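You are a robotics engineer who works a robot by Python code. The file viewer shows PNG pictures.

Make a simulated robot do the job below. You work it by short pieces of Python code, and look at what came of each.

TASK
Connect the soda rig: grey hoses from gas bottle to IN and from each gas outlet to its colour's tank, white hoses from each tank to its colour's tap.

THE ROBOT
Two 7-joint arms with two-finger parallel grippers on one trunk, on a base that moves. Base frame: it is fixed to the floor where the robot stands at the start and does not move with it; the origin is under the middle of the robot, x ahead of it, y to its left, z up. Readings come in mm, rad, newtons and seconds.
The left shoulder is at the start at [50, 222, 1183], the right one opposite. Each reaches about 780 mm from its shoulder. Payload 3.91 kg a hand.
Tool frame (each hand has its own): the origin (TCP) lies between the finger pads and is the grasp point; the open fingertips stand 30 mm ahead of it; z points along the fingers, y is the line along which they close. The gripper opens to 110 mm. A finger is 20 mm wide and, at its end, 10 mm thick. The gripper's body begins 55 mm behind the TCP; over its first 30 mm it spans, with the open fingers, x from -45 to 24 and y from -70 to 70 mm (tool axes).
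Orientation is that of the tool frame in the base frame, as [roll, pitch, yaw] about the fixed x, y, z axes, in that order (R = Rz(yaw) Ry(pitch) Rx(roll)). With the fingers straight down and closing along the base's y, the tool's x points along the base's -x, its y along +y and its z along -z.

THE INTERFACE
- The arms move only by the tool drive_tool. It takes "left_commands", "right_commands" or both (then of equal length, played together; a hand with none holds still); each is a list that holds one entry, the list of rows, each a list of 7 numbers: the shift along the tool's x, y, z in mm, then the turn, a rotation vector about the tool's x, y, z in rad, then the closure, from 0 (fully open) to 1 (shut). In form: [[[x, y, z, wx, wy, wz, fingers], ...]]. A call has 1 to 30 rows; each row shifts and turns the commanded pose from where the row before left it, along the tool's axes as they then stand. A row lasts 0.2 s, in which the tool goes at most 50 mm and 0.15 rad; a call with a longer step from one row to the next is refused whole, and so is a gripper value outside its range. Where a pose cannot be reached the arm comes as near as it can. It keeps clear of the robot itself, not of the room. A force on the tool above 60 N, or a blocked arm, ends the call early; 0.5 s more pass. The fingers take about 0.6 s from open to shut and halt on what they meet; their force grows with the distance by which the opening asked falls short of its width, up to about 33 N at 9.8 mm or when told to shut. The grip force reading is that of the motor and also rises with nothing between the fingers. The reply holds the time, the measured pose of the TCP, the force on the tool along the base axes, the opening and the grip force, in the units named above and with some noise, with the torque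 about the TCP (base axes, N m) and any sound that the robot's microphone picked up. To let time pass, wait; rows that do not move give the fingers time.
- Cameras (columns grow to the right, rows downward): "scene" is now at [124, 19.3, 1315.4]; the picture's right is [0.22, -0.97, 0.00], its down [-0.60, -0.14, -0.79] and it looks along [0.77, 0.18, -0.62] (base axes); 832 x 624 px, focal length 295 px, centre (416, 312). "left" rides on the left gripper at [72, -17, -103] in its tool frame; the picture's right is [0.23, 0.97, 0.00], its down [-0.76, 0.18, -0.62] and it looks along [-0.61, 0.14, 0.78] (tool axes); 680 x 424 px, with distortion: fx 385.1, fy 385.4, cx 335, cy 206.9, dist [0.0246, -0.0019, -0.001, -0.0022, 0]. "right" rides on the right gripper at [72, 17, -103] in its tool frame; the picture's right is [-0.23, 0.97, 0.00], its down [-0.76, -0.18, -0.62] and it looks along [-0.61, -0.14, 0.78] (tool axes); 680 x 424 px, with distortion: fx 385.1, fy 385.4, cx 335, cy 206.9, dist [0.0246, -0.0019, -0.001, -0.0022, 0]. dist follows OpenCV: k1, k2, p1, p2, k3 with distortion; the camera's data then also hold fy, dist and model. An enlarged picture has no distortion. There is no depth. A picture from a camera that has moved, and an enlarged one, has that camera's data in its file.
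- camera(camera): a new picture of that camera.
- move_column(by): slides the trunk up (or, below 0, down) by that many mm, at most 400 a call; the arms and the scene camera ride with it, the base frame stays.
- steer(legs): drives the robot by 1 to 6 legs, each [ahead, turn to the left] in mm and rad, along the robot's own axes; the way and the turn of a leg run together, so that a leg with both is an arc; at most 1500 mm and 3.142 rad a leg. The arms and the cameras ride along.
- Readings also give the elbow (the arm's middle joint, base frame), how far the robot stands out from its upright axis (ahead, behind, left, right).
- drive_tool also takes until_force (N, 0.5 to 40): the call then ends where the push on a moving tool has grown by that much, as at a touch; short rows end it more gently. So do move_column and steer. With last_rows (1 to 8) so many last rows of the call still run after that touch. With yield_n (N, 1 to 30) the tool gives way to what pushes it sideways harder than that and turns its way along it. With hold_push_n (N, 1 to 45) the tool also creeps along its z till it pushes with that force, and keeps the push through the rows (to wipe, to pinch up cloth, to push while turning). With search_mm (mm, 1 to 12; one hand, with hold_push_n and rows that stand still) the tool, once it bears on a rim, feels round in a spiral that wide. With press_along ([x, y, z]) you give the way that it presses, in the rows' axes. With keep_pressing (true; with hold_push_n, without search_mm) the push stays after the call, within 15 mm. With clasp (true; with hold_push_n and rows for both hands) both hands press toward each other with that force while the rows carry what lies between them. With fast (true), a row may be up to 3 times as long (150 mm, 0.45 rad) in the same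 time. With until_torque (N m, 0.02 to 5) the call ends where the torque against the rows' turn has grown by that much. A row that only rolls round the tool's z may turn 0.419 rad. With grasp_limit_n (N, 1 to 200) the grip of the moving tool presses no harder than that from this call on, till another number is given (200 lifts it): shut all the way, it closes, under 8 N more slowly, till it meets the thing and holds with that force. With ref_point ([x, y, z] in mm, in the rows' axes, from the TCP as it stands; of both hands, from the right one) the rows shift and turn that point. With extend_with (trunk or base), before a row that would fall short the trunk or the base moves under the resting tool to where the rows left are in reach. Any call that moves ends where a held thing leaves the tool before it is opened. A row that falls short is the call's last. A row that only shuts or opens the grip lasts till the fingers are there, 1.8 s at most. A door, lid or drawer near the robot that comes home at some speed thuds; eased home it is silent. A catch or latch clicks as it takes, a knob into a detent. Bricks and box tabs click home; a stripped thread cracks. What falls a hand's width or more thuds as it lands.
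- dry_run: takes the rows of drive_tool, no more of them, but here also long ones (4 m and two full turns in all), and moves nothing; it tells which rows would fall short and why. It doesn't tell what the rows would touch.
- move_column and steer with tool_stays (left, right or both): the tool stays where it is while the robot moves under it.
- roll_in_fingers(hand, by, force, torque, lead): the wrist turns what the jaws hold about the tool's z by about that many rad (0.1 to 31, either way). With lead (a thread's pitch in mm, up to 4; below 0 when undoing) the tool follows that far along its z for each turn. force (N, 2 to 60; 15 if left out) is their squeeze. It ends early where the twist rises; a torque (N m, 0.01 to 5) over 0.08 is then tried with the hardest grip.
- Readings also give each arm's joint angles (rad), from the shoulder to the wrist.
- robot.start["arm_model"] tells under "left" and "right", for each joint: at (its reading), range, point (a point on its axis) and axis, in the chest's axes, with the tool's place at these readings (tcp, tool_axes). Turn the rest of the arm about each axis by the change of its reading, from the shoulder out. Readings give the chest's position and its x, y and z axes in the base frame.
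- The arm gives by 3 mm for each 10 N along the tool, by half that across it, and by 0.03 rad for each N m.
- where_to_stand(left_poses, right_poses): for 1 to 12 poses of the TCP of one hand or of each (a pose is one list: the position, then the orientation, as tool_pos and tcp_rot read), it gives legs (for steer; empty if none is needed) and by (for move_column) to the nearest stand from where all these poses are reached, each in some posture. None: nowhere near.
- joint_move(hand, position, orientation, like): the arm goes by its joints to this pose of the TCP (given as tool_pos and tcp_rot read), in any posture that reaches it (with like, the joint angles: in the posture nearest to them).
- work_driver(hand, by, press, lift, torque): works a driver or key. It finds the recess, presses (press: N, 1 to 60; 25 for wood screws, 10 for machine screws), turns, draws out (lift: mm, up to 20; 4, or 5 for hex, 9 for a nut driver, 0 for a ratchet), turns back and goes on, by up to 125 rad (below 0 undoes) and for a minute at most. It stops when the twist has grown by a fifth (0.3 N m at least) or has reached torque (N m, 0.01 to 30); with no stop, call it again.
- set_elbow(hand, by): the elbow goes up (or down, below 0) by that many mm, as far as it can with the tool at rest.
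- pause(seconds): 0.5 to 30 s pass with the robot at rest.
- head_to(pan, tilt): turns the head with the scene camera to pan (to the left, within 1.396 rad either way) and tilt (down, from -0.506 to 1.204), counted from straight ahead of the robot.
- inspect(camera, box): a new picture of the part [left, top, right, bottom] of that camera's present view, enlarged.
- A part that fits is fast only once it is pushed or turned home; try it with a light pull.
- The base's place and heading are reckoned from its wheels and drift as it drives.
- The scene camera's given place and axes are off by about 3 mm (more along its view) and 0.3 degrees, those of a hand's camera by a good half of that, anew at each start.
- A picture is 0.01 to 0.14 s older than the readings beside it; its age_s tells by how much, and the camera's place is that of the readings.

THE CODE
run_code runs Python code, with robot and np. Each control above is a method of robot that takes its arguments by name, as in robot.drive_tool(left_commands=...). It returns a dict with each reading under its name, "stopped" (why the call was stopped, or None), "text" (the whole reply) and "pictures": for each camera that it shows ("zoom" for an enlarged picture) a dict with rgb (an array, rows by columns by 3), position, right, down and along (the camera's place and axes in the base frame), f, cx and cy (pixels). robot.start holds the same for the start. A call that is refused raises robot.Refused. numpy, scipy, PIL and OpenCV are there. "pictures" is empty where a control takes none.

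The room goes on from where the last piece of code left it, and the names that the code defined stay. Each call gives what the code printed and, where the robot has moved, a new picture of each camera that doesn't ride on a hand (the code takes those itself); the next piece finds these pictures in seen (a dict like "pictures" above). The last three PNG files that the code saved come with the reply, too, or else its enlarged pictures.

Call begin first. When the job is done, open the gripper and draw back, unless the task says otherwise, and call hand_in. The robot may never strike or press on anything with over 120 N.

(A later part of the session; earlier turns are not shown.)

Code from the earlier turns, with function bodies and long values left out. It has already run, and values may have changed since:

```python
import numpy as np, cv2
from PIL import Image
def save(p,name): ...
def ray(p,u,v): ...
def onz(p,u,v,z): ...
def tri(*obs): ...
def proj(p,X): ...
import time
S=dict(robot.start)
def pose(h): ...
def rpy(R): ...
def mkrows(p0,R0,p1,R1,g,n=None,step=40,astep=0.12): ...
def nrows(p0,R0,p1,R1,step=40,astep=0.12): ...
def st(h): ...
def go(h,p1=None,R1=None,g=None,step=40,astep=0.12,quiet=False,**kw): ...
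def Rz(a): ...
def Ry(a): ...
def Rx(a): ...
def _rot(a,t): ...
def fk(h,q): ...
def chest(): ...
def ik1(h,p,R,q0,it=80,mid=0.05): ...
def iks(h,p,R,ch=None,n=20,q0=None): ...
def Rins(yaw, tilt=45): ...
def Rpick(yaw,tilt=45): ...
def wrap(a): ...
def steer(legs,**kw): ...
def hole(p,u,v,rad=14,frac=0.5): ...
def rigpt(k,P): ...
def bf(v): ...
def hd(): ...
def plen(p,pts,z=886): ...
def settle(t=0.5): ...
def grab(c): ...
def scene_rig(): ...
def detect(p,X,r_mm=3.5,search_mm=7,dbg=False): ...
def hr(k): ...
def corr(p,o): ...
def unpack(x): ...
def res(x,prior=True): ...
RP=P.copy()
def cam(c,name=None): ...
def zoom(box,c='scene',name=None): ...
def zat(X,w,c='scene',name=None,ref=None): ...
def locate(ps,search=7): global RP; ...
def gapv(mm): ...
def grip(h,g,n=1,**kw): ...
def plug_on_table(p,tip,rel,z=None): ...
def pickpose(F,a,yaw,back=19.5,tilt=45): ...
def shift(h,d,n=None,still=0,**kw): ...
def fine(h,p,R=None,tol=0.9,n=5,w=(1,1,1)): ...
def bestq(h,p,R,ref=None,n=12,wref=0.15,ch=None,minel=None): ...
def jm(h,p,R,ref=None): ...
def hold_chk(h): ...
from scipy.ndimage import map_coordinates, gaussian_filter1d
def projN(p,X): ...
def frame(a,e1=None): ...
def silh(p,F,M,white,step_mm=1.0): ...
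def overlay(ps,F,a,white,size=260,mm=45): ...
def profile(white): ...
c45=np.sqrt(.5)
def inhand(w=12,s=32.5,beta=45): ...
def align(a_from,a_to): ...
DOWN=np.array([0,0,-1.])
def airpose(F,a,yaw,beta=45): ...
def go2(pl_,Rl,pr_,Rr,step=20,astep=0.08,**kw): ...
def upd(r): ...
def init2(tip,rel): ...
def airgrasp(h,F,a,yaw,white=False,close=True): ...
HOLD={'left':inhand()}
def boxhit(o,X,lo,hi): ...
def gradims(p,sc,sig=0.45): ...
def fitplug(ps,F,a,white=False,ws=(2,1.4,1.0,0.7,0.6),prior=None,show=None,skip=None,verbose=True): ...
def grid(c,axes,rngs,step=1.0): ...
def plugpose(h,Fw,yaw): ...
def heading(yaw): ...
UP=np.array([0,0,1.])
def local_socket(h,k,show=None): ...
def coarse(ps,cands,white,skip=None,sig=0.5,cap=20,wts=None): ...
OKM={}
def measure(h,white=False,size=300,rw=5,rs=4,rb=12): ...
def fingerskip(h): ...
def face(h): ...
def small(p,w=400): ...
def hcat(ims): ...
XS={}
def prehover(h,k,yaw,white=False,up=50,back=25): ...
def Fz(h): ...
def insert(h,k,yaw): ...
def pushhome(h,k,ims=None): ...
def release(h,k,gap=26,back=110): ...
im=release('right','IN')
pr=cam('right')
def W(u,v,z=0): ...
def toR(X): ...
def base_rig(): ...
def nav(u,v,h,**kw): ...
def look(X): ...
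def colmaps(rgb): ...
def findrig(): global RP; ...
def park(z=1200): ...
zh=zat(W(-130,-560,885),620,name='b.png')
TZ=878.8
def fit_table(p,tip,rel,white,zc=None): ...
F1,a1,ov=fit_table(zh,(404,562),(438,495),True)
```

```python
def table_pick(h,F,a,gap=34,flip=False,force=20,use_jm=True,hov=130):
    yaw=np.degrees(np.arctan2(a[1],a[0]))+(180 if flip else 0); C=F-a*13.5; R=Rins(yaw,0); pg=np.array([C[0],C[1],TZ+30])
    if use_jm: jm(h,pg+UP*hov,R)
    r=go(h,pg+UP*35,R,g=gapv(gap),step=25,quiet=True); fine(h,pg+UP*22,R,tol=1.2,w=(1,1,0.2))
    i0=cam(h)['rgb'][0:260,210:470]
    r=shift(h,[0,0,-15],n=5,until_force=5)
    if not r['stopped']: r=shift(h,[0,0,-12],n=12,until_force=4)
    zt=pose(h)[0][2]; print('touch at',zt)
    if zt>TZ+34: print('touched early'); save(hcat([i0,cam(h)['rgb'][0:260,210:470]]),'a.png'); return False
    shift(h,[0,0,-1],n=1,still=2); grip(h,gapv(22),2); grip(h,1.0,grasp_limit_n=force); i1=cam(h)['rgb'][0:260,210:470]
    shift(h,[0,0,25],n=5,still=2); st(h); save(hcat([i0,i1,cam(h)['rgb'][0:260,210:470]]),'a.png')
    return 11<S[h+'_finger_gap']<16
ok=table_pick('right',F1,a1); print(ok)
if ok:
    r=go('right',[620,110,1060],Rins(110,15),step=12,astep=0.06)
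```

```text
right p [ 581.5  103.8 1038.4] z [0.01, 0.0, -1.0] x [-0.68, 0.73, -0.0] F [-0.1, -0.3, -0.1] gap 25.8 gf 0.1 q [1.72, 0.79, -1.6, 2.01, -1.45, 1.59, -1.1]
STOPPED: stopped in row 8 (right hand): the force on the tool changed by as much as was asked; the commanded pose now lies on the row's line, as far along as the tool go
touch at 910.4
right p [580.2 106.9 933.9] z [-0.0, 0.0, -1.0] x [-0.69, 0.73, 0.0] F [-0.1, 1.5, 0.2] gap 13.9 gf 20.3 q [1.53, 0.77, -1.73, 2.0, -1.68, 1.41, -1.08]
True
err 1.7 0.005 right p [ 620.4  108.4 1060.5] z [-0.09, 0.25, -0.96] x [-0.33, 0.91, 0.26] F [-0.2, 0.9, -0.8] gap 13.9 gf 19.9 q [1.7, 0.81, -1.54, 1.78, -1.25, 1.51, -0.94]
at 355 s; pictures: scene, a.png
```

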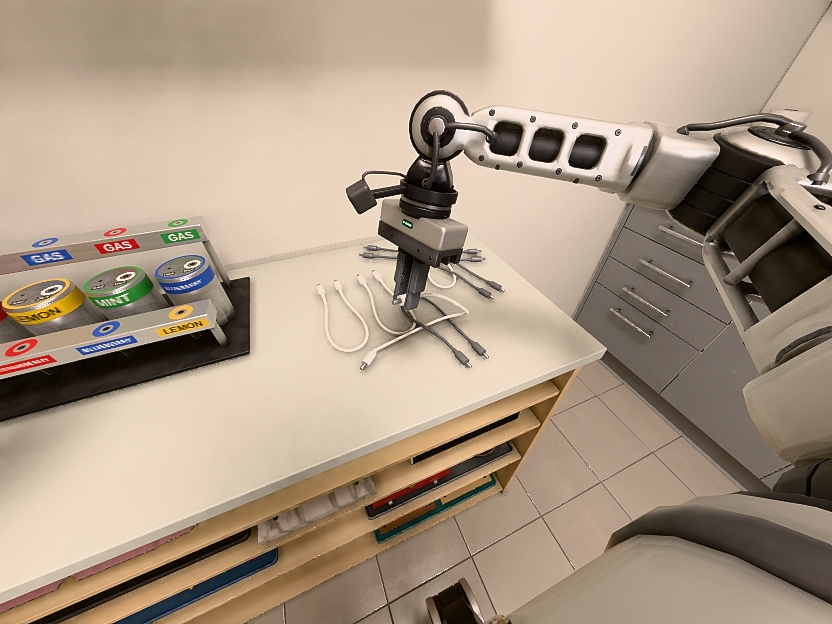

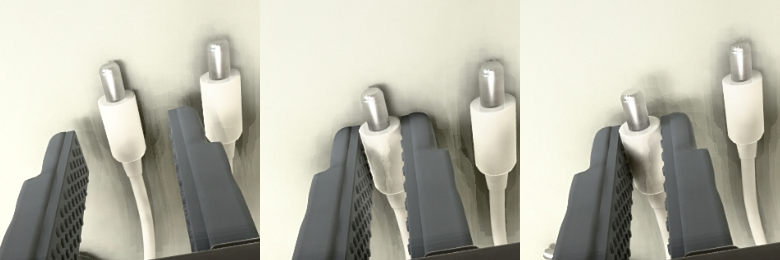

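```python
r=go('right',[690,0,1200],Rins(60,45),step=12,astep=0.06); hold_chk('right'); i0=zat([660,50,950],420)
r=go('right',[700,-20,1330],Rins(40,70),step=12,astep=0.06); hold_chk('right'); settle(); i1=zat([660,50,950],420)
save(hcat([small(i0,480),small(i1,480)]),'a.png')
```

```text
err 2.1 0.002 right p [ 689.4    1.6 1201.3] z [0.35, 0.61, -0.71] x [0.36, 0.61, 0.71] F [-0.6, 1.0, -0.9] gap 13.9 gf 19.6 q [1.77, 1.13, -1.33, 1.6, -1.08, 1.3, -0.5]
err 3.7 0.005 right p [ 702.7  -22.5 1329.7] z [0.72, 0.6, -0.34] x [0.26, 0.22, 0.94] F [0.1, 0.5, -0.5] gap 13.9 gf 19.7 q [1.86, 1.23, -1.22, 1.68, -1.2, 0.96, -0.16]
at 362 s; pictures: scene, a.png
```

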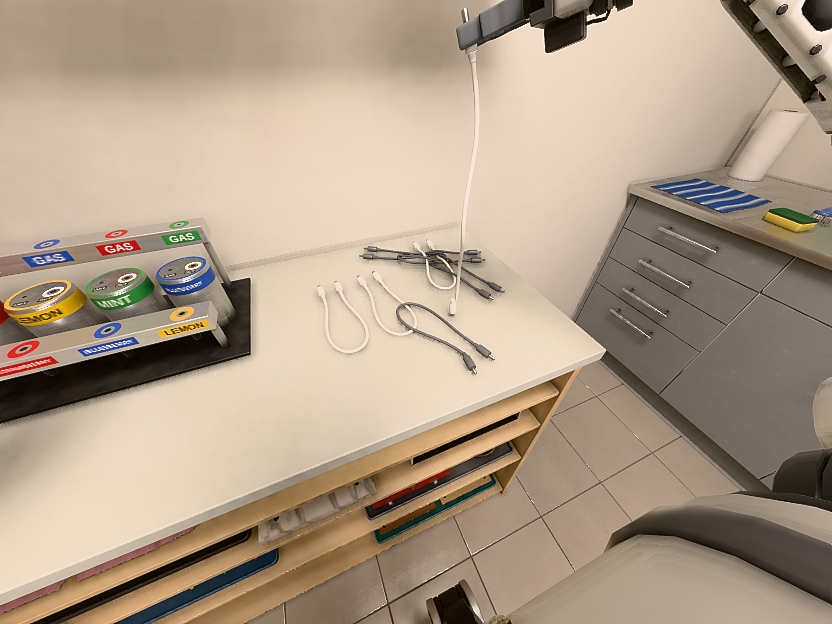

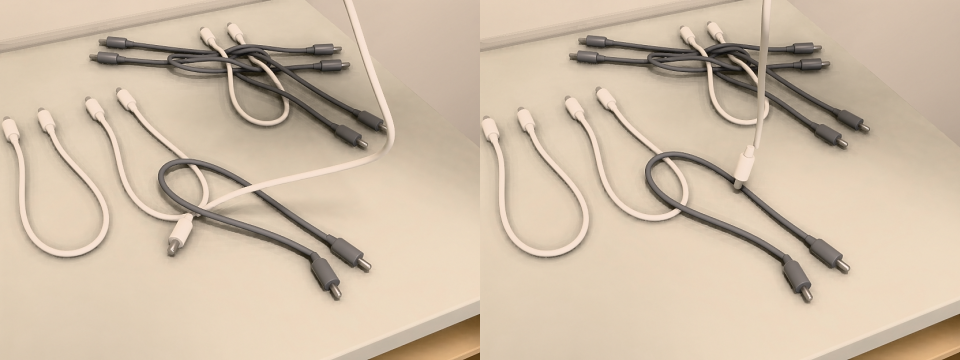

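```python
r=go('right',[630,170,1350],Rins(60,70),step=15,astep=0.06)
r=steer([[0,0.55]],tool_stays='right'); st('right')
look([650,330,900])
print(bestq('right',[640,540,912],Rins(90,0)))
r=go('right',[640,230,1270],Rins(75,55),step=12,astep=0.06,quiet=True)
r=go('right',[650,400,1090],Rins(90,25),step=12,astep=0.06,quiet=True)
r=go('right',[650,530,950],Rins(90,0),step=12,astep=0.06)
```

```text
err 2.6 0.005 right p [ 629.6  172.4 1349.2] z [0.47, 0.82, -0.34] x [0.17, 0.3, 0.94] F [-0.4, -0.2, -0.2] gap 13.9 gf 19.9 q [1.94, 0.94, -1.21, 1.89, -1.19, 0.88, 0.08]
base [192.7, 260.2, 0.548] chest [189.6, 254.8, 1186.3]
right p [ 628.8  168.  1348.5] z [0.48, 0.81, -0.34] x [0.17, 0.29, 0.94] F [0.3, 0.4, -0.7] gap 13.9 gf 20.3 q [2.09, 1.64, -1.03, 2.18, -1.18, 1.22, 0.27]
{'q': array([ 1.5,  0. , -1.7,  0.9, -1.6,  1.4, -0.1]), 'm': 0.4105059609380412, 'el': array([ 591.3,  259.7, 1150.6]), 'k': 0}
err 3.3 0.006 right p [ 652.1  400.3 1087.5] z [0.0, 0.42, -0.91] x [-0.0, 0.91, 0.42] F [-0.2, -0.6, -1.0] gap 13.9 gf 19.7 q [1.73, 0.8, -1.51, 1.84, -1.44, 1.27, 0.03]
err 3.5 0.006 right p [646.6 529.3 950.7] z [0.0, 0.0, -1.0] x [0.0, 1.0, 0.0] F [0.1, 0.9, -0.8] gap 13.9 gf 19.4 q [1.56, 0.08, -1.71, 1.02, -1.51, 1.44, -0.08]
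at 387 s; pictures: scene
```

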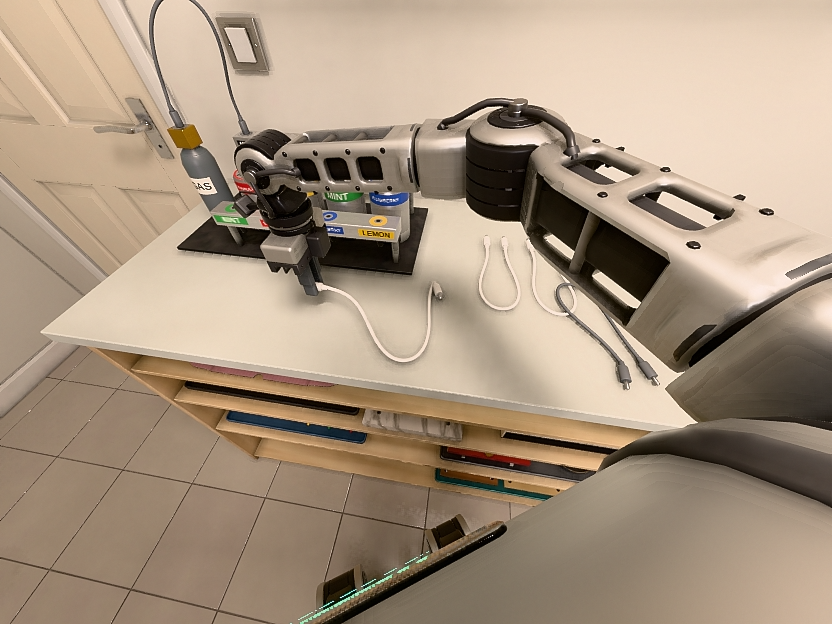

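```python
def put_down(h):
    p,R=pose(h); go(h,[p[0],p[1],TZ+38],R,step=12,quiet=True); shift(h,[0,0,-10],n=10,until_force=4); shift(h,[0,0,0.5],n=1)
    grip(h,gapv(24),3); grip(h,gapv(34),2); shift(h,[0,0,40],n=4); shift(h,[0,0,100],n=3)
r=go('right',[660,545,930],Rins(90,0),step=10,quiet=True)
put_down('right')
r=go('right',[620,300,1120],Rins(70,20),quiet=True)
i0=zat([650,380,885],520)
r=go('right',bf([420,-300,1200]),Rins(hd(),45),quiet=True)
nav(*base_rig()[:2],0); look([640,20,880]); zh=zat([630,10,885],300,name='b.png'); save(small(i0,520),'a.png')
```

```text
STOPPED: stopped in row 10 (right hand): the force on the tool changed by as much as was asked; the commanded pose now lies on the row's line, as far along as the tool g
err 5.0 0.005 right p [ 616.   297.1 1120.4] z [0.12, 0.32, -0.94] x [0.33, 0.88, 0.34] F [0.2, -0.4, -0.6] gap 33.7 gf 0.0 q [1.85, 1.08, -1.44, 2.18, -1.4, 1.48, 0.47]
base [192.7, 255.4, 0.026] chest [189.9, 256.5, 1183.0]
in rig frame [-694.8 -331.5    0.9]
at 404 s; pictures: scene, b.png, a.png
```

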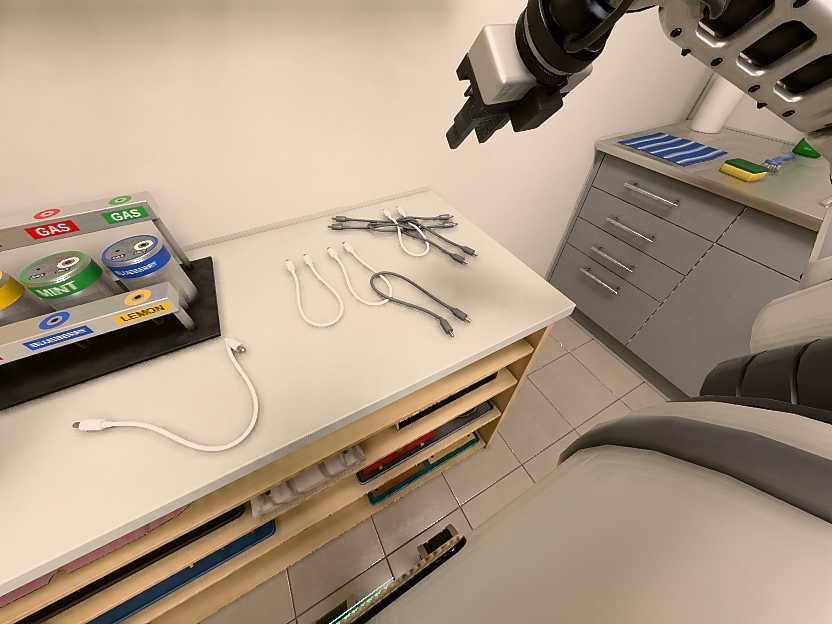

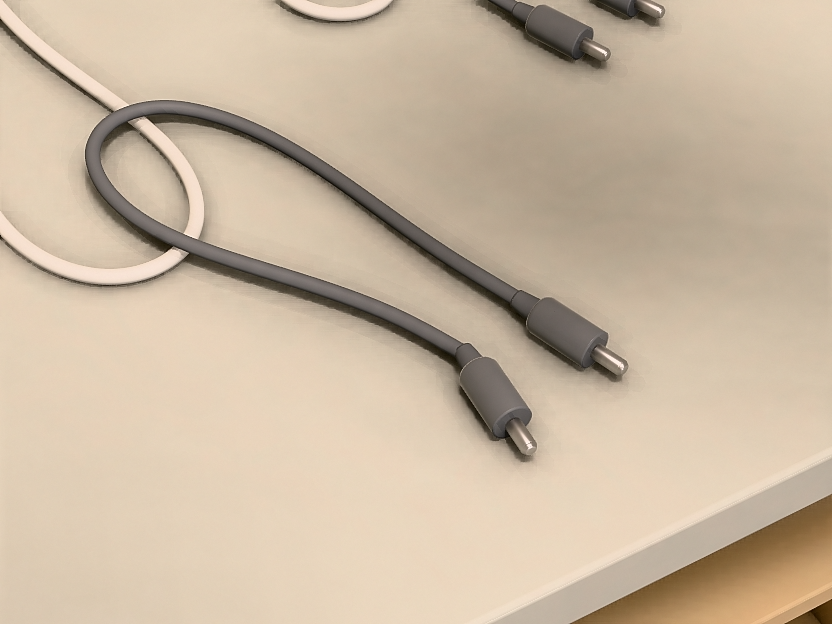

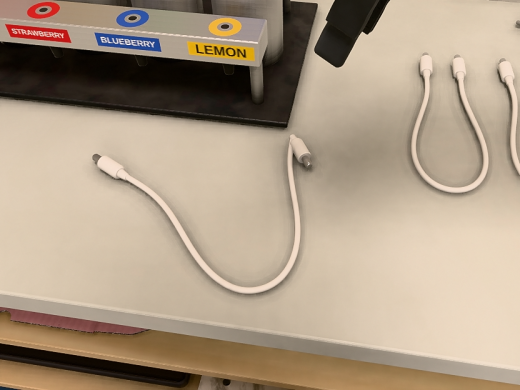

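```python
F1,a1,ov=fit_table(zh,(531,452),(465,348),False)
def B(x,y,z): return bf([x,y,z])
def RB(yaw,tilt,roll=0): return Rins(hd()+yaw,tilt)@Rz(roll)
ok=table_pick('right',F1,a1); print(ok)
if ok:
    r=go('right',[640,30,1040],Rins(135,10),step=12,astep=0.06,quiet=True)
    r=go('right',[670,90,1200],Rins(80,45),step=12,astep=0.06,quiet=True); hold_chk('right')
    r=go('right',B(430,-50,1390),RB(55,85),step=12,astep=0.06); hold_chk('right')
    r=go('left',B(385,100,1050),RB(-75,65),g=gapv(44))
    look(B(420,-30,970)); settle(1.5)
```

```text
face [570.1   7.1 886.3] yaw 175.0 len 50.0
plug F [569.6   7.5 886.6] a [-0.997, 0.07, 0.022] inl [0.99]
right p [ 582.2    7.3 1038.2] z [0.0, -0.0, -1.0] x [-1.0, 0.07, -0.0] F [0.0, -0.4, 0.0] gap 33.7 gf 0.2 q [1.81, 1.11, -1.7, 2.04, -1.44, 1.6, -2.11]
STOPPED: stopped in row 11 (right hand): the force on the tool changed by as much as was asked; the commanded pose now lies on the row's line, as far along as the tool g
touch at 910.5
right p [584.8   6.2 933.8] z [-0.0, 0.0, -1.0] x [-1.0, 0.07, 0.0] F [0.2, 0.2, 0.7] gap 13.1 gf 19.7 q [1.6, 1.09, -1.81, 2.02, -1.66, 1.37, -2.1]
True
err 2.8 0.007 right p [ 620.4  216.2 1388.7] z [0.54, 0.84, -0.09] x [0.05, 0.08, 1.0] F [-0.2, -0.5, -0.9] gap 13.1 gf 19.2 q [2.27, 0.94, -1.58, 2.0, -1.42, 0.44, 0.44]
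err 3.2 0.002 left p [ 568.8  365.9 1049.5] z [0.26, -0.87, -0.42] x [0.12, -0.4, 0.91] F [-0.8, -1.1, 0.2] gap 43.9 gf 0.1 q [0.6, 1.06, -0.66, 2.22, -1.4, 0.78, -0.55]
at 438 s; pictures: scene, a.png
```

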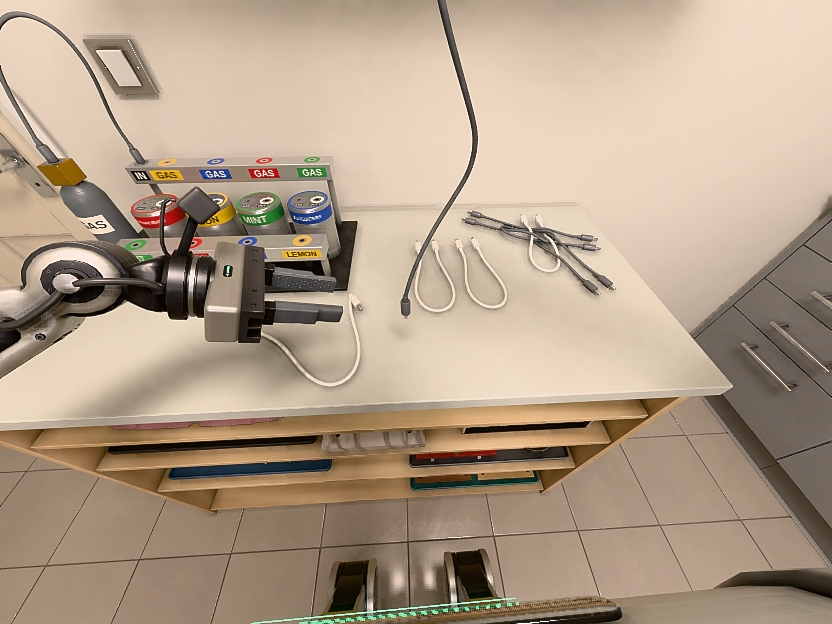

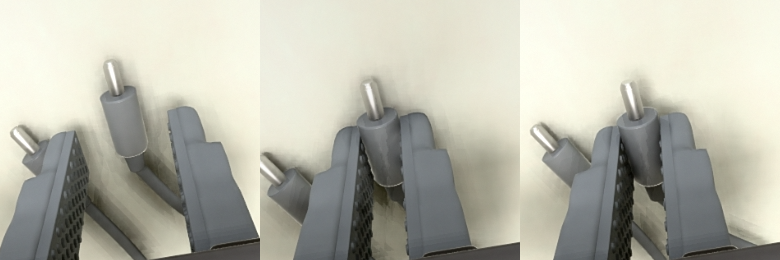

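```python
from scipy.ndimage import maximum_filter
def peaks2d(p,X0,white,K=6,tilts=(-14,-7,0,7,14)):
    sc=p['f']/((X0-p['position'])@p['along']); k=min(1.0,2.0/sc)
    q=dict(p); q['rgb']=cv2.resize(p['rgb'],None,fx=k,fy=k,interpolation=cv2.INTER_AREA) if k<1 else p['rgb']
    q['f']=p['f']*k; q['fy']=p.get('fy',p['f'])*k; q['cx']=(p['cx']+.5)*k-.5; q['cy']=(p['cy']+.5)*k-.5; sc*=k
    gx,gy=gradims(q,sc,0.7); H,Wd=gx.shape[:2]; bins=12; maps=[]
    for b in range(bins):
        n=np.array([np.cos(np.pi*b/bins),np.sin(np.pi*b/bins)]); gn=np.linalg.norm(gx*n[0]+gy*n[1],axis=2); gt=np.linalg.norm(-gx*n[1]+gy*n[0],axis=2)
        maps.append(np.pad(cv2.dilate(np.clip(gn-1.2*gt,0,10).astype(np.float32)/10,np.ones((3,3))),100))
    best=np.zeros((H,Wd),np.float32); vd=X0-p['position']; vd/=np.linalg.norm(vd); side=np.cross(vd,UP); side/=np.linalg.norm(side)
    for t in tilts:
        a=DOWN*np.cos(np.radians(t))+side*np.sin(np.radians(t)); M=frame(a); F=X0+a*13
        L,N,_=silh(q,F,M,white,2.0); d=np.round(projN(q,F+L@M.T)-projN(q,X0[None])).astype(int); bi=np.round(np.arctan2(N[:,1],N[:,0])/np.pi*bins).astype(int)%bins
        s=np.zeros((H,Wd),np.float32)
        for (dx,dy),b in zip(d,bi): s+=maps[b][100+dy:100+dy+H,100+dx:100+dx+Wd]
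        best=np.maximum(best,s/len(d))
    m=(best==maximum_filter(best,int(12*sc)+1)); ys,xs=np.nonzero(m); o=np.argsort(-best[ys,xs])[:K]
    return [((xs[i]+.5)/k-.5,(ys[i]+.5)/k-.5,float(best[ys[i],xs[i]])) for i in o]
def refine_air(h,X,white,a0=DOWN,rng_=3,tl=(-12,-6,0,6,12),skip=None):
    z=zat(X,100); zl=zat(X,100,h); cands=[]
    for tx in tl:
        for ty in tl:
            a=Rx(tx)@Ry(ty)@a0; cands.append((a,grid(X+a*13,np.eye(3),[rng_]*3,1.0 if rng_<4 else 1.5)))
    F,a,s=coarse([z,zl],cands,white,skip,cap=10)
    F,a,inl=fitplug([z,zl],F,a,white,ws=(1.4,1.0,0.7,0.6),skip=skip)
    return F,a,inl,overlay([z,zl],F,a,white)
def find_hanging(h,X0,white=False,rad=130):
    X0=np.array(X0,float); z=zat(X0,300); p=cam(h); A=peaks2d(z,X0,white,10);Bq=peaks2d(p,X0,white,10); out=[]
    for u,v,s in A:
        for u2,v2,s2 in Bq:
            X,e=tri((z,u,v),(p,u2,v2))
            if max(e)<3 and X[2]>TZ+35 and np.linalg.norm(X-X0)<rad: out.append((s+s2-0.05*max(e),X))
    if not out: print('nothing found'); save(hcat([small(z,500),p['rgb']]),'a.png'); return None,None
    s,X=max(out,key=lambda o:o[0]); print('found',X,'score %.2f'%s)
    F,a,inl,ov=refine_air(h,X,white); save(hcat([ov,small(p,416)]),'a.png')
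    if len(inl)<2 or min(inl)<0.45: print('doubtful'); save(hcat([small(z,500),p['rgb']]),'b.png'); return None,None
    return F,a
t=time.time(); F,a=find_hanging('left',B(420,-30,980)); print(time.time()-t)
```

```text
found [616.8 254.8 976.1] score 2.00
plug F [617.4 255.5 962.8] a [0.004, -0.001, -1.0] inl [1.0, 0.8]
10.694811582565308
at 438 s; pictures: a.png
```

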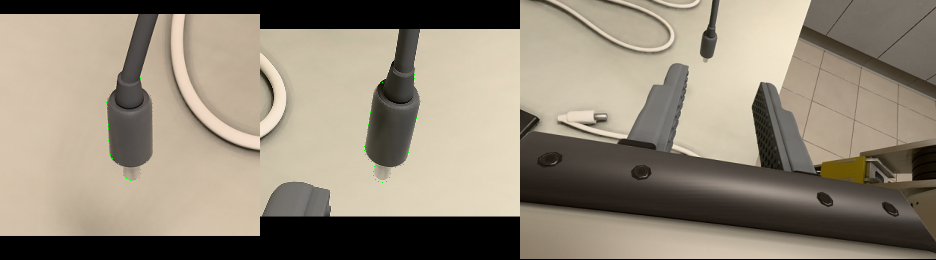

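```python
def inhand(w=12,s=33.3,beta=45):
    b=np.radians(beta); at=np.array([-np.sin(b),0,np.cos(b)]); wt=np.array([np.cos(b),0,np.sin(b)]); return w*wt+s*at,at
def airgrasp(h,F,a,yaw,white=False):
    pa,Ra=airpose(F,a,yaw); back=-heading(yaw)
    go(h,pa+back*80+UP*10,Ra,g=gapv(44),quiet=True); go(h,pa+back*40,Ra,step=20,quiet=True); settle(1.0)
    F2,a2,inl,ov=refine_air(h,F-a*13,white,a,tl=(-6,0,6),skip=fingerskip(h))
    if len(inl)<2 or min(inl)<0.4: print('doubtful fit'); save(ov,'a.png'); return False
    for it in range(3):
        pa,Ra=airpose(F2,a2,yaw)
        if it==0: go(h,pa,Ra,step=8,quiet=True)
        fine(h,pa,Ra,tol=1.0); settle(0.7)
        zl=zat(F2-a2*13,70,h); p,R=pose(h); e1=R@[c45,0,c45]; e2=R[:,1]
        F3,a3,s=coarse([zl],[(a2,grid(F2,[e1,e2],[9,9],0.75))],white,fingerskip(h),cap=10); d=F3-F2; print(' moved',np.array([d@e1,d@e2]),'score %.2f'%s)
        F2=F3
        if np.linalg.norm(d)<2.0: break
    i1=overlay([zl],F2,a2,white)
    grip(h,gapv(22),3); grip(h,1.0,grasp_limit_n=200); st(h)
    p,R=pose(h); HOLD[h]=(R.T@(F2-p)*[1,0,1],inhand()[1]); print('in hand',R.T@(F2-p))
    save(np.hstack([ov,i1,cam(h)['rgb'][20:280,210:470]]),'a.png'); return 11<S[h+'_finger_gap']<16
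def transfer():
    go2(B(400,70,1100),RB(-40,45),B(450,-110,1270),RB(50,80,50))
    go2(B(440,90,1200),RB(-15,45),B(470,-130,1150),RB(55,75,95))
    go2(B(450,90,1270),RB(-5,45),B(450,-70,1010),RB(65,70,160))
    if not(hold_chk('left') and hold_chk('right')): return False
    grip('right',gapv(44),3); p0,R0=pose('right'); go('right',p0-R0[:,2]*85,R0,step=20,quiet=True)
    go('right',B(400,-190,1080),RB(60,65,80),quiet=True); go('right',B(390,-150,1090),RB(55,65),quiet=True)
    look(B(460,-30,1020)); settle(1.5); return True
ok=airgrasp('left',F,a,hd()-55); print(ok)
if ok:
    Image.open('a.png').save('b.png'); ok=transfer()
    if ok: F,a=find_hanging('right',B(460,-30,1010))
```

```text
err 4.4 0.003 left p [ 566.2  331.3 1005.7] z [0.43, -0.57, -0.7] x [0.42, -0.56, 0.71] F [-0.7, 0.1, 0.2] gap 43.9 gf 0.0 q [0.78, 0.82, -0.91, 2.36, -2.18, 1.19, 0.34]
plug F [615.7 255.6 964.1] a [0.017, -0.005, -1.0] inl [1.0, 0.8]
 moved [-1.5 -2.2] score 1.00
 moved [1.5 0.8] score 1.00
left p [608.9 268.2 997.7] z [0.44, -0.57, -0.7] x [0.41, -0.57, 0.72] F [-0.2, 0.1, 0.3] gap 12.7 gf 32.9 q [0.88, 0.56, -1.02, 2.15, -2.3, 1.23, 0.36]
in hand [-14.1   1.2  33.6]
True
err 0.9 left p [ 587.5  338.1 1099.4] z [0.55, -0.44, -0.71] x [0.56, -0.44, 0.71] F [-0.5, -0.4, -0.5] gap 12.7 gf 32.9 q [1.06, 0.67, -0.79, 2.36, -2.11, 1.56, 0.67]
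err 1.8 right p [ 642.1  160.9 1270.3] z [0.62, 0.77, -0.18] x [0.67, -0.39, 0.63] F [0.5, 0.0, -0.4] gap 13.1 gf 19.3 q [2.13, 1.16, -1.74, 2.19, -1.68, 0.37, 1.37]
err 3.0 left p [ 625.9  357.1 1200.6] z [0.69, -0.16, -0.71] x [0.69, -0.17, 0.71] F [-1.1, 0.8, -0.2] gap 12.7 gf 32.6 q [1.5, 0.56, -0.92, 2.14, -2.06, 1.83, 1.05]
err 2.1 right p [ 666.7  140.8 1149.9] z [0.53, 0.81, -0.26] x [0.82, -0.56, -0.09] F [-0.4, -0.2, 0.5] gap 13.1 gf 19.6 q [1.77, 1.2, -1.77, 2.11, -1.23, 0.22, 1.37]
err 2.7 left p [ 639.6  360.2 1271.4] z [0.71, -0.04, -0.71] x [0.71, -0.04, 0.71] F [0.1, -0.1, -0.5] gap 12.7 gf 33.4 q [1.92, 0.56, -1.18, 1.93, -1.85, 1.77, 1.21]
err 1.3 right p [ 641.4  200.1 1010.7] z [0.37, 0.86, -0.34] x [0.19, -0.43, -0.88] F [0.3, 0.1, -0.9] gap 13.1 gf 18.6 q [1.44, 1.0, -1.82, 2.03, -1.01, 0.08, 1.98]
err 3.2 0.006 right p [ 586.8  119.2 1091.8] z [0.5, 0.76, -0.42] x [0.23, 0.35, 0.91] F [-0.4, -0.4, -0.6] gap 44.0 gf 0.1 q [1.24, 1.42, -1.29, 2.39, -1.64, 0.44, 0.01]
found [676.1 318.  929.5] score 1.39
plug F [680.2 315.9 915.3] a [0.066, 0.154, -0.986] inl [0.85, 0.39]
doubtful
at 473 s; pictures: scene, a.png, b.png
```

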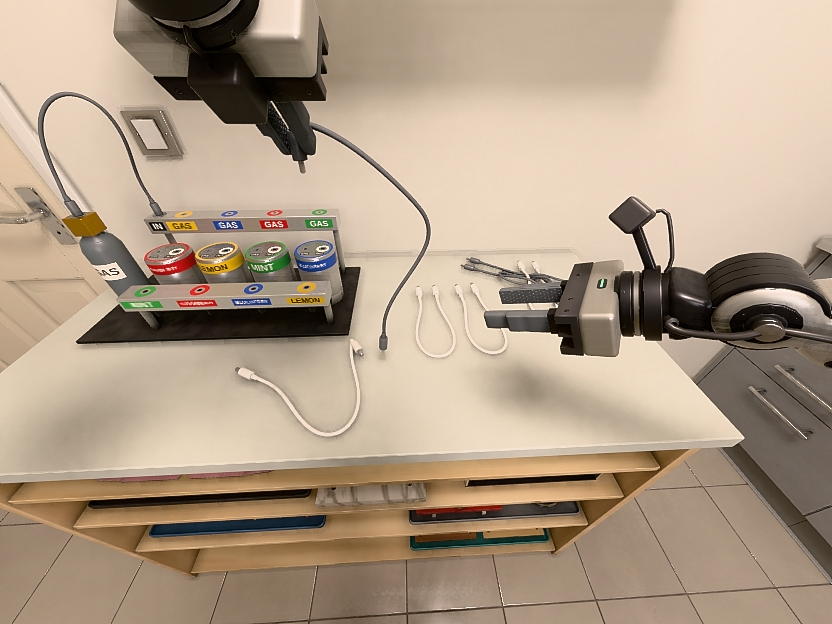

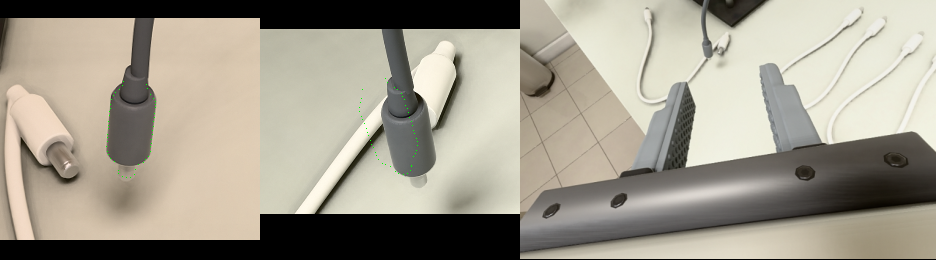

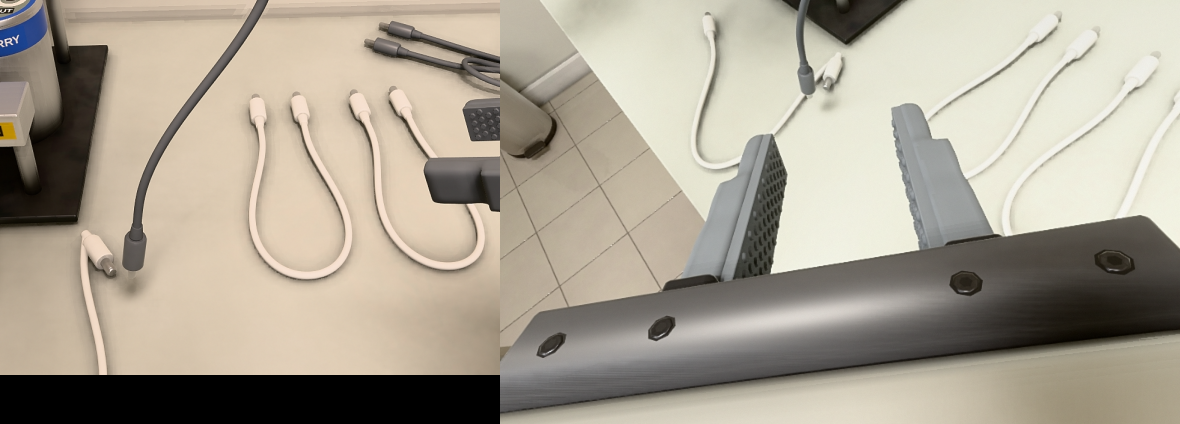

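```python
r=go('left',B(450,40,1335),RB(-5,45),step=8); settle(3)
F,a=find_hanging('right',B(490,0,990))
```

```text
err 3.9 0.003 left p [ 640.3  309.  1331.4] z [0.71, -0.04, -0.71] x [0.71, -0.04, 0.71] F [0.4, 0.6, -0.6] gap 12.7 gf 32.6 q [2.14, 0.37, -1.28, 1.68, -1.73, 1.74, 1.2]
found [686.5 253.7 995. ] score 1.90
plug F [686.9 253.8 981.7] a [0.0, 0.124, -0.992] inl [1.0, 0.92]
at 482 s; pictures: scene, a.png
```

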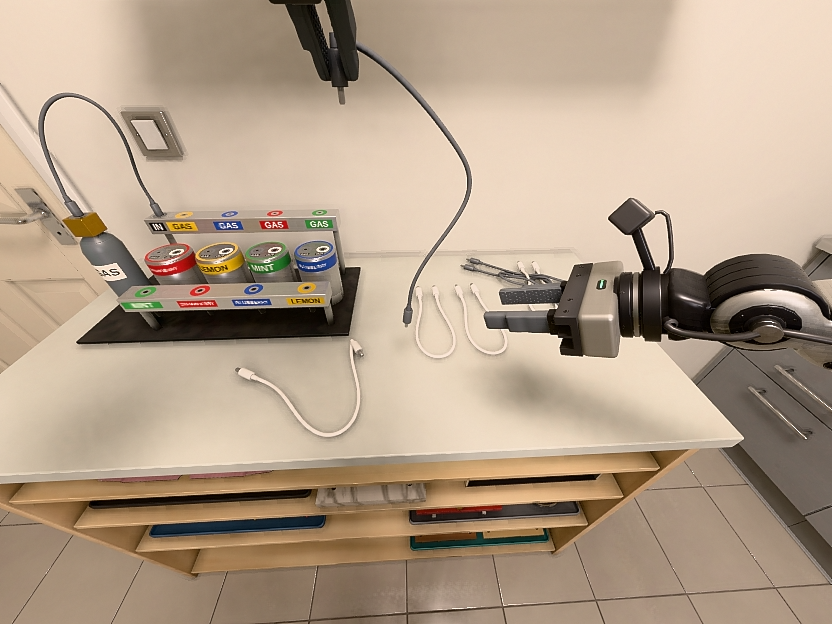

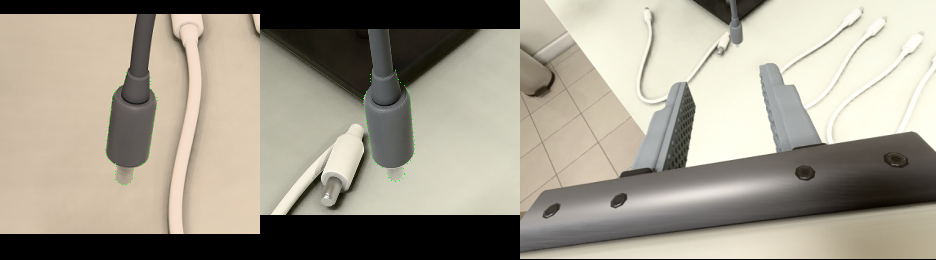

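```python
def airgrasp(h,F,a,yaw,white=False):
    pa,Ra=airpose(F,a,yaw); back=-heading(yaw); F2,a2=F.copy(),a
    go(h,pa+back*80+UP*10,Ra,g=gapv(44),quiet=True); go(h,pa+back*35,Ra,step=20,quiet=True)
    go(h,pa,Ra,step=8,quiet=True)
    for it in range(4):
        pa,Ra=airpose(F2,a2,yaw); fine(h,pa,Ra,tol=1.0); settle(0.7)
        zl=zat(F2-a2*13,70,h); p,R=pose(h); e1=R@[c45,0,c45]; e2=R[:,1]
        F3,a3,s=coarse([zl],[(a2,grid(F2,[e1,e2],[9,9],0.75))],white,fingerskip(h),cap=10 if not white else 6); d=F3-F2; print(' moved',np.array([d@e1,d@e2]),'score %.2f'%s)
        if s<0.6: print('doubtful'); save(overlay([zl],F3,a2,white),'a.png'); return False
        F2=F3
        if abs(d@e1)<1.6 and abs(d@e2)<3: break
    i1=overlay([zl],F2,a2,white)
    grip(h,gapv(22),3); grip(h,1.0,grasp_limit_n=200); st(h)
    p,R=pose(h); HOLD[h]=(R.T@(F2-p)*[1,0,1],inhand()[1]); print('in hand',R.T@(F2-p))
    save(np.hstack([i1,cam(h)['rgb'][20:280,210:470]]),'a.png'); return 11<S[h+'_finger_gap']<16
def show_both(white=False):
    go2(B(440,100,1290),RB(-30,45),B(450,-80,1150),RB(35,45))
    go2(B(430,90,1270),RB(-45,45),B(430,-90,1270),RB(45,45))
    upd(robot.head_to(pan=0.0,tilt=0.4))
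    save(np.hstack([measure('left',white,260,rw=6,rb=15),measure('right',white,260,rw=6)]),'a.png')
ok=airgrasp('right',F,a,hd()+15); print(ok)
if ok: show_both()
```

```text
moved [ 0.7 -6. ] score 0.89
 moved [-6.  -2.3] score 0.89
 moved [-1.5  0.8] score 0.82
right p [ 668.2  252.4 1016. ] z [0.68, 0.29, -0.67] x [0.67, 0.11, 0.73] F [0.0, 0.7, -1.1] gap 12.6 gf 32.9 q [1.22, 0.51, -1.33, 2.06, -2.56, 1.37, 1.27]
in hand [-17.    0.7  31.4]
True
err 1.4 left p [ 626.9  370.5 1290.8] z [0.62, -0.34, -0.7] x [0.62, -0.33, 0.71] F [1.0, 0.2, -0.1] gap 12.7 gf 33.3 q [1.94, 0.74, -1.12, 1.92, -1.59, 1.52, 0.73]
err 2.8 right p [ 642.8  188.3 1152.3] z [0.56, 0.43, -0.71] x [0.57, 0.42, 0.71] F [0.6, -0.2, -1.0] gap 12.6 gf 32.8 q [1.5, 0.77, -1.09, 2.14, -1.91, 1.37, 0.74]
err 1.9 left p [ 618.3  358.2 1271.5] z [0.52, -0.48, -0.71] x [0.52, -0.48, 0.7] F [-0.7, 0.0, -1.1] gap 12.7 gf 32.9 q [1.84, 0.77, -1.07, 1.94, -1.48, 1.43, 0.49]
err 3.4 right p [ 621.4  181.4 1268.1] z [0.49, 0.51, -0.7] x [0.48, 0.51, 0.71] F [-0.7, -0.4, 0.8] gap 12.6 gf 33.1 q [1.71, 0.72, -0.92, 1.96, -1.56, 1.52, 0.5]
left in hand [-13.   -0.1  31.6] beta 45.3 ay -0.015 w 13.2 clear 3.2 score 0.41 [0.83, 0.86] 
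right in hand [-12.4   1.4  35. ] beta 43.1 ay 0.022 w 15.6 clear 5.3 score 0.40 [1.0, 0.95]
at 502 s; pictures: scene, a.png
```

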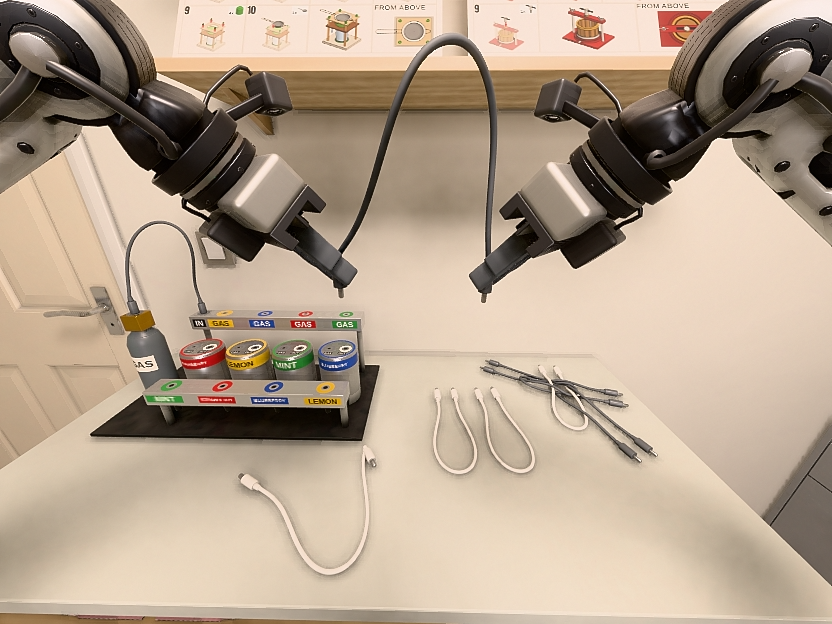

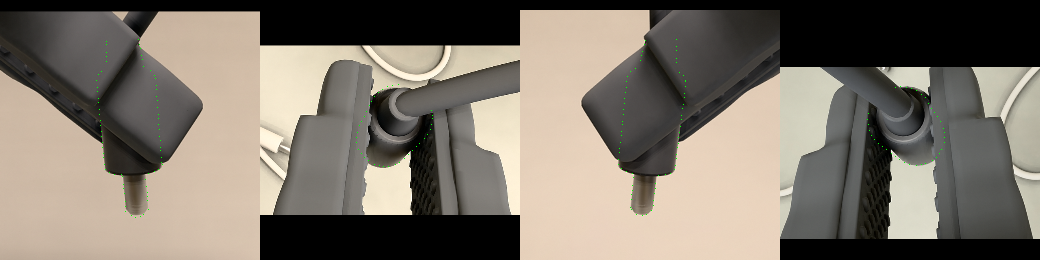

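```python
nav(-662,-100,-10); findrig(); print(np.array(base_rig()))
def approach_both(kL,yawL,kR,yawR,first,upL=110,upR=110):
    pL,RL=plugpose('left',rigpt(kL,RP)+UP*upL-heading(yawL)*70,yawL); pR,RR=plugpose('right',rigpt(kR,RP)+UP*upR-heading(yawR)*70,yawR)
    return go2(pL,RL,pR,RR)
yawL=RP[3]-10; yawR=RP[3]+15
approach_both('Mb',yawL,'Gb',yawR,'left',110,150)
look(rigpt('Mb',RP)+UP*40)
print(prehover('left','Mb',yawL))
```

```text
base [228.8, 488.2, -0.15] chest [224.5, 489.4, 1181.5]
in rig frame [-656.7  -99.2   -9.3]
coarse rig [885.6 595.6   1.7   0.9] score 6.7
rig [884.96, 595.65, 1.85, 1.03] 20 rms 0.08
[-662.4  -94.5   -9.4]
err 4.7 left p [ 896.3  661.1 1199.9] z [0.7, -0.11, -0.7] x [0.69, -0.1, 0.71] F [-0.1, -0.2, 0.4] gap 12.7 gf 32.6 q [1.7, 0.74, -1.26, 1.35, -2.0, 1.31, 0.59]
err 2.2 right p [ 804.   441.7 1197.1] z [0.66, 0.19, -0.73] x [0.7, 0.2, 0.68] F [0.1, -0.2, -0.8] gap 12.6 gf 32.8 q [1.7, 0.17, -1.23, 1.32, -2.02, 1.38, 0.7]
socket offsets {'My': [-1.8, -1.1], 'Gb': [-1.5, -0.1], 'Ob': [-1.8, -0.1]} -> [-1.8 -0.8  0. ]
left in hand [-14.1   1.7  30.4] beta 43.6 ay -0.008 w 11.2 clear 3.1 score 0.42 [0.95, 0.9] 
True
at 521 s; pictures: scene, l.png, a.png
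```

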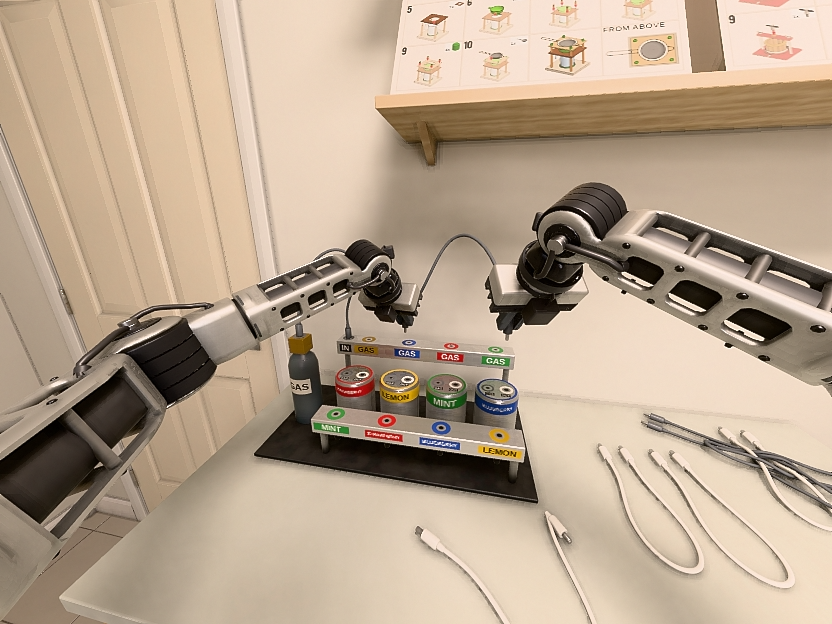

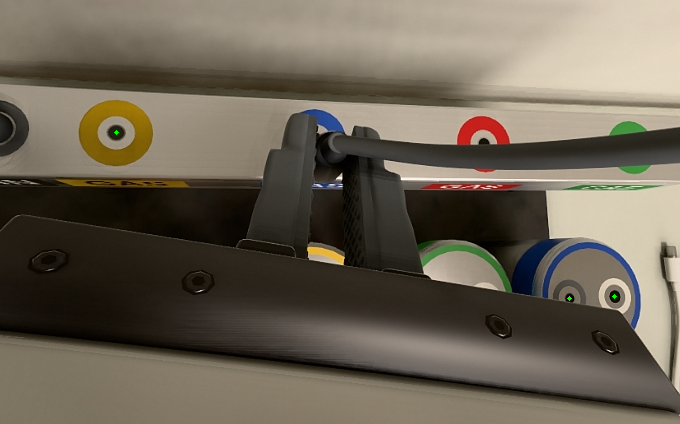

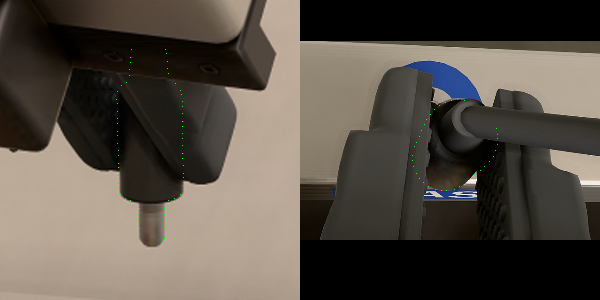

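```python
def measure(h,white=False,size=300,rw=5,rs=4,rb=12,d=np.zeros(3)):
    settle(); p,R=pose(h); Ft,at=HOLD[h]; pt=p-d; F=pt+R@Ft;a=R@at; b0=np.degrees(np.arctan2(-at[0],at[2]))
    z=zat(F-a*10,90); zl=zat(F+d-a*10,70,h); zl['position']=zl['position']-d; sk0=fingerskip(h); cands=[]
    def sk(q,X): return sk0({'position':q['position']+d},X+d)
    for b in np.arange(b0-rb,b0+rb+.1,3):
        at_=inhand(beta=b)[1]; cands.append((R@at_,grid(pt+R@((Ft-at*15+at_*15)*[1,0,1]),[R@[c45,0,c45],a,R[:,1]],[rw,rs,2.0])))
    F,a,s=coarse([z,zl],cands,white,sk,wts=[2,1],cap=20 if not white else 10)
    def prior(F,a): return [(R.T@(F-pt))[1]/1.0,(R.T@a)[1]/0.015,(np.degrees(np.arctan2(-(R.T@a)[0],(R.T@a)[2]))-b0)/4]
    F,a,inl=fitplug([z,zl],F,a,white,ws=(1.2,0.8,0.6),prior=prior,skip=sk,verbose=False)
    Ft=R.T@(F-pt);at=R.T@a; OKM[h]=len(inl)==2 and inl[0]>0.6 and inl[1]>0.45
    print(h,'in hand',Ft,'beta %.1f'%np.degrees(np.arctan2(-at[0],at[2])),'ay %.3f'%at[1],'w %.1f clear %.1f'%((Ft-at*13)@[c45,0,c45],(Ft-[-10,0,30])@at),'score %.2f'%s,np.round(inl,2).tolist(),'' if OKM[h] else 'BAD')
    if OKM[h]: HOLD[h]=(Ft,at)
    return overlay([z,zl],F,a,white,size=size,mm=35)
def prehover(h,k,yaw,white=False,up=45,back=38):
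    X=rigpt(k,RP); p,R=plugpose(h,X+UP*up-heading(yaw)*back,yaw); r=go(h,p,R,step=15,astep=0.08,quiet=True)
    if r['stopped']: return False
    XS[k]=local_socket(h,k,'/tmp/l.png'); ov=measure(h,white,size=260,d=XS[k]-X)
    save(hcat([ov,small(np.array(Image.open('/tmp/l.png')),416)]),'l.png'); return OKM[h]
def connect(h,k,yaw,white=False,**kw):
    if not prehover(h,k,yaw,white,**kw): return False
    return insert(h,k,yaw)
ok=connect('left','Mb',yawL)
```

```text
socket offsets {'My': [-1.9, -0.2], 'Mb': [-1.7, 0.2], 'Mr': [-1.7, 0.4], 'Og': [-1.1, 0.7], 'Gb': [-1.9, 1.0], 'Ob': [-1.8, 1.0]} -> [-1.7  0.2  0. ]
left in hand [-13.8   0.5  31.2] beta 43.8 ay -0.012 w 12.1 clear 3.5 score 0.41 [1.0, 0.94] 
hover [-0.2  0.3 20. ] [0.2, -0.3, -0.6]
entered [ 0.1 -0.3  8.3] [0.7, 1.3, 5.0]
 push [ 0.5 -0.8  4.7] [0.6, 0.2, 12.6]
  > heard: snap
 push [0.5 0.7 0.8] [3.5, 1.6, 12.7]
 pull [-0.2 -0.1  1. ] [1.3, 1.2, 2.8]
 pull [-0.2  0.1  1.1] [-0.8, 0.4, -4.4]
SEATED
at 538 s; pictures: scene, l.png, l.png, a.png
```

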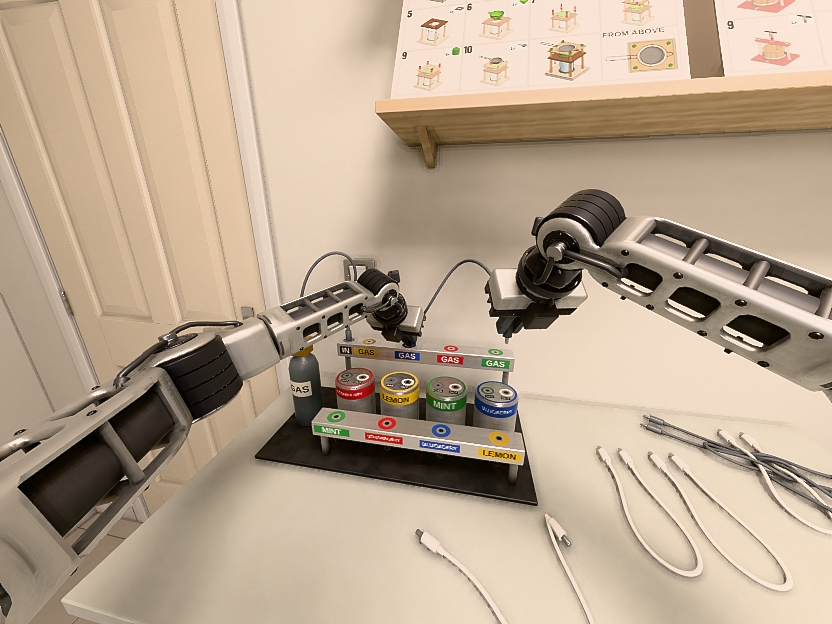

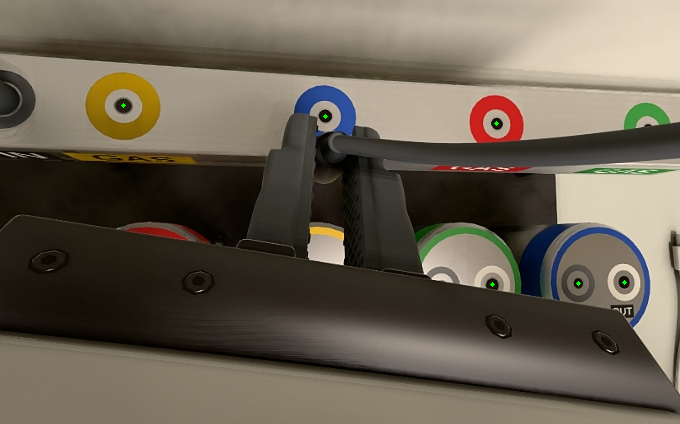

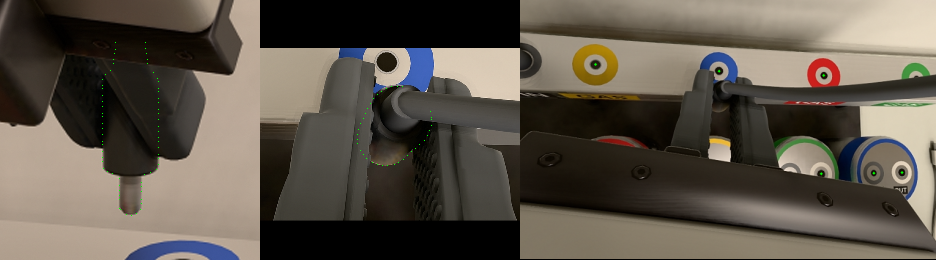

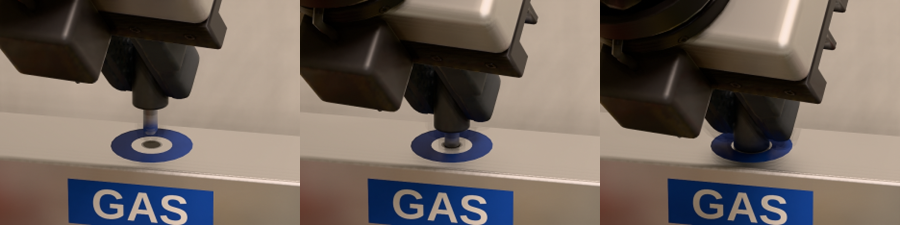

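```python
LAST={}
_save=save
def save(p,name):
    if name.startswith('/tmp/'): LAST[name]=p
    else: _save(p,name)
def prehover(h,k,yaw,white=False,up=45,back=38):
    X=rigpt(k,RP); p,R=plugpose(h,X+UP*up-heading(yaw)*back,yaw); r=go(h,p,R,step=15,astep=0.08,quiet=True)
    if r['stopped']: return False
    XS[k]=local_socket(h,k,'/tmp/l.png'); ov=measure(h,white,size=260,d=XS[k]-X)
    save(hcat([ov,small(LAST['/tmp/l.png'],416)]),'l.png'); return OKM[h]
def away(h,yaw=None):
    p,R=pose(h); s=1 if h=='left' else -1
    go(h,B(430,s*300,1220),RB(0,45),step=25,quiet=True)
im=release('left','Mb'); r=shift('left',-heading(yawL)*80+UP*20); away('left')
look(rigpt('Gb',RP)+UP*60)
ok=connect('right','Gb',yawR)
```

```text
err 4.5 0.008 left p [ 693.6  725.6 1223.1] z [0.7, -0.11, -0.71] x [0.7, -0.11, 0.7] F [0.1, -0.2, -0.7] gap 25.5 gf 0.1 q [1.69, 1.3, -1.05, 2.18, -1.77, 1.56, 0.83]
err 4.3 0.004 right p [ 838.5  453.6 1092.1] z [0.66, 0.19, -0.73] x [0.7, 0.2, 0.68] F [0.4, 0.3, -0.1] gap 12.6 gf 32.6 q [1.52, 0.13, -1.34, 1.25, -2.17, 1.17, 0.72]
socket offsets {'Gy': [-0.5, -1.5], 'Oy': [-0.6, -1.5], 'Gg': [-0.6, -1.5], 'Og': [-0.6, -1.5], 'Gb': [-0.8, -1.1], 'Ob': [-0.8, -1.0], 'Tr': [-0.2, -1.0], 'Tb': [-0.7, -0.9]} -> [-0.7 -1.1  0. ]
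right in hand [-13.    2.1  33.1] beta 44.5 ay -0.005 w 14.1 clear 4.3 score 0.40 [1.0, 0.92] 
hover [-0.6  1.6 19.9] [-0.3, 0.5, -1.0]
STOPPED: stopped in row 14 (right hand): the force on the tool changed by as much as was asked; the commanded pose now lies on the row's line, as far along as the tool g
entered [ 0.2 -2.   7. ] [2.3, -1.3, -2.7]
 push [ 0.2 -0.5  5.6] [2.2, -3.2, 11.0]
  > heard: snap
 push [ 0.7 -1.2  1.1] [0.8, -5.0, 8.9]
 pull [-1.  -1.7  0.2] [0.1, -3.3, -0.8]
 pull [-1.  -1.7  0.2] [2.0, -1.0, -0.9]
 pull [-0.9 -1.8  0.2] [1.6, -0.2, -6.4]
SEATED
at 568 s; pictures: scene, l.png, a.png
```

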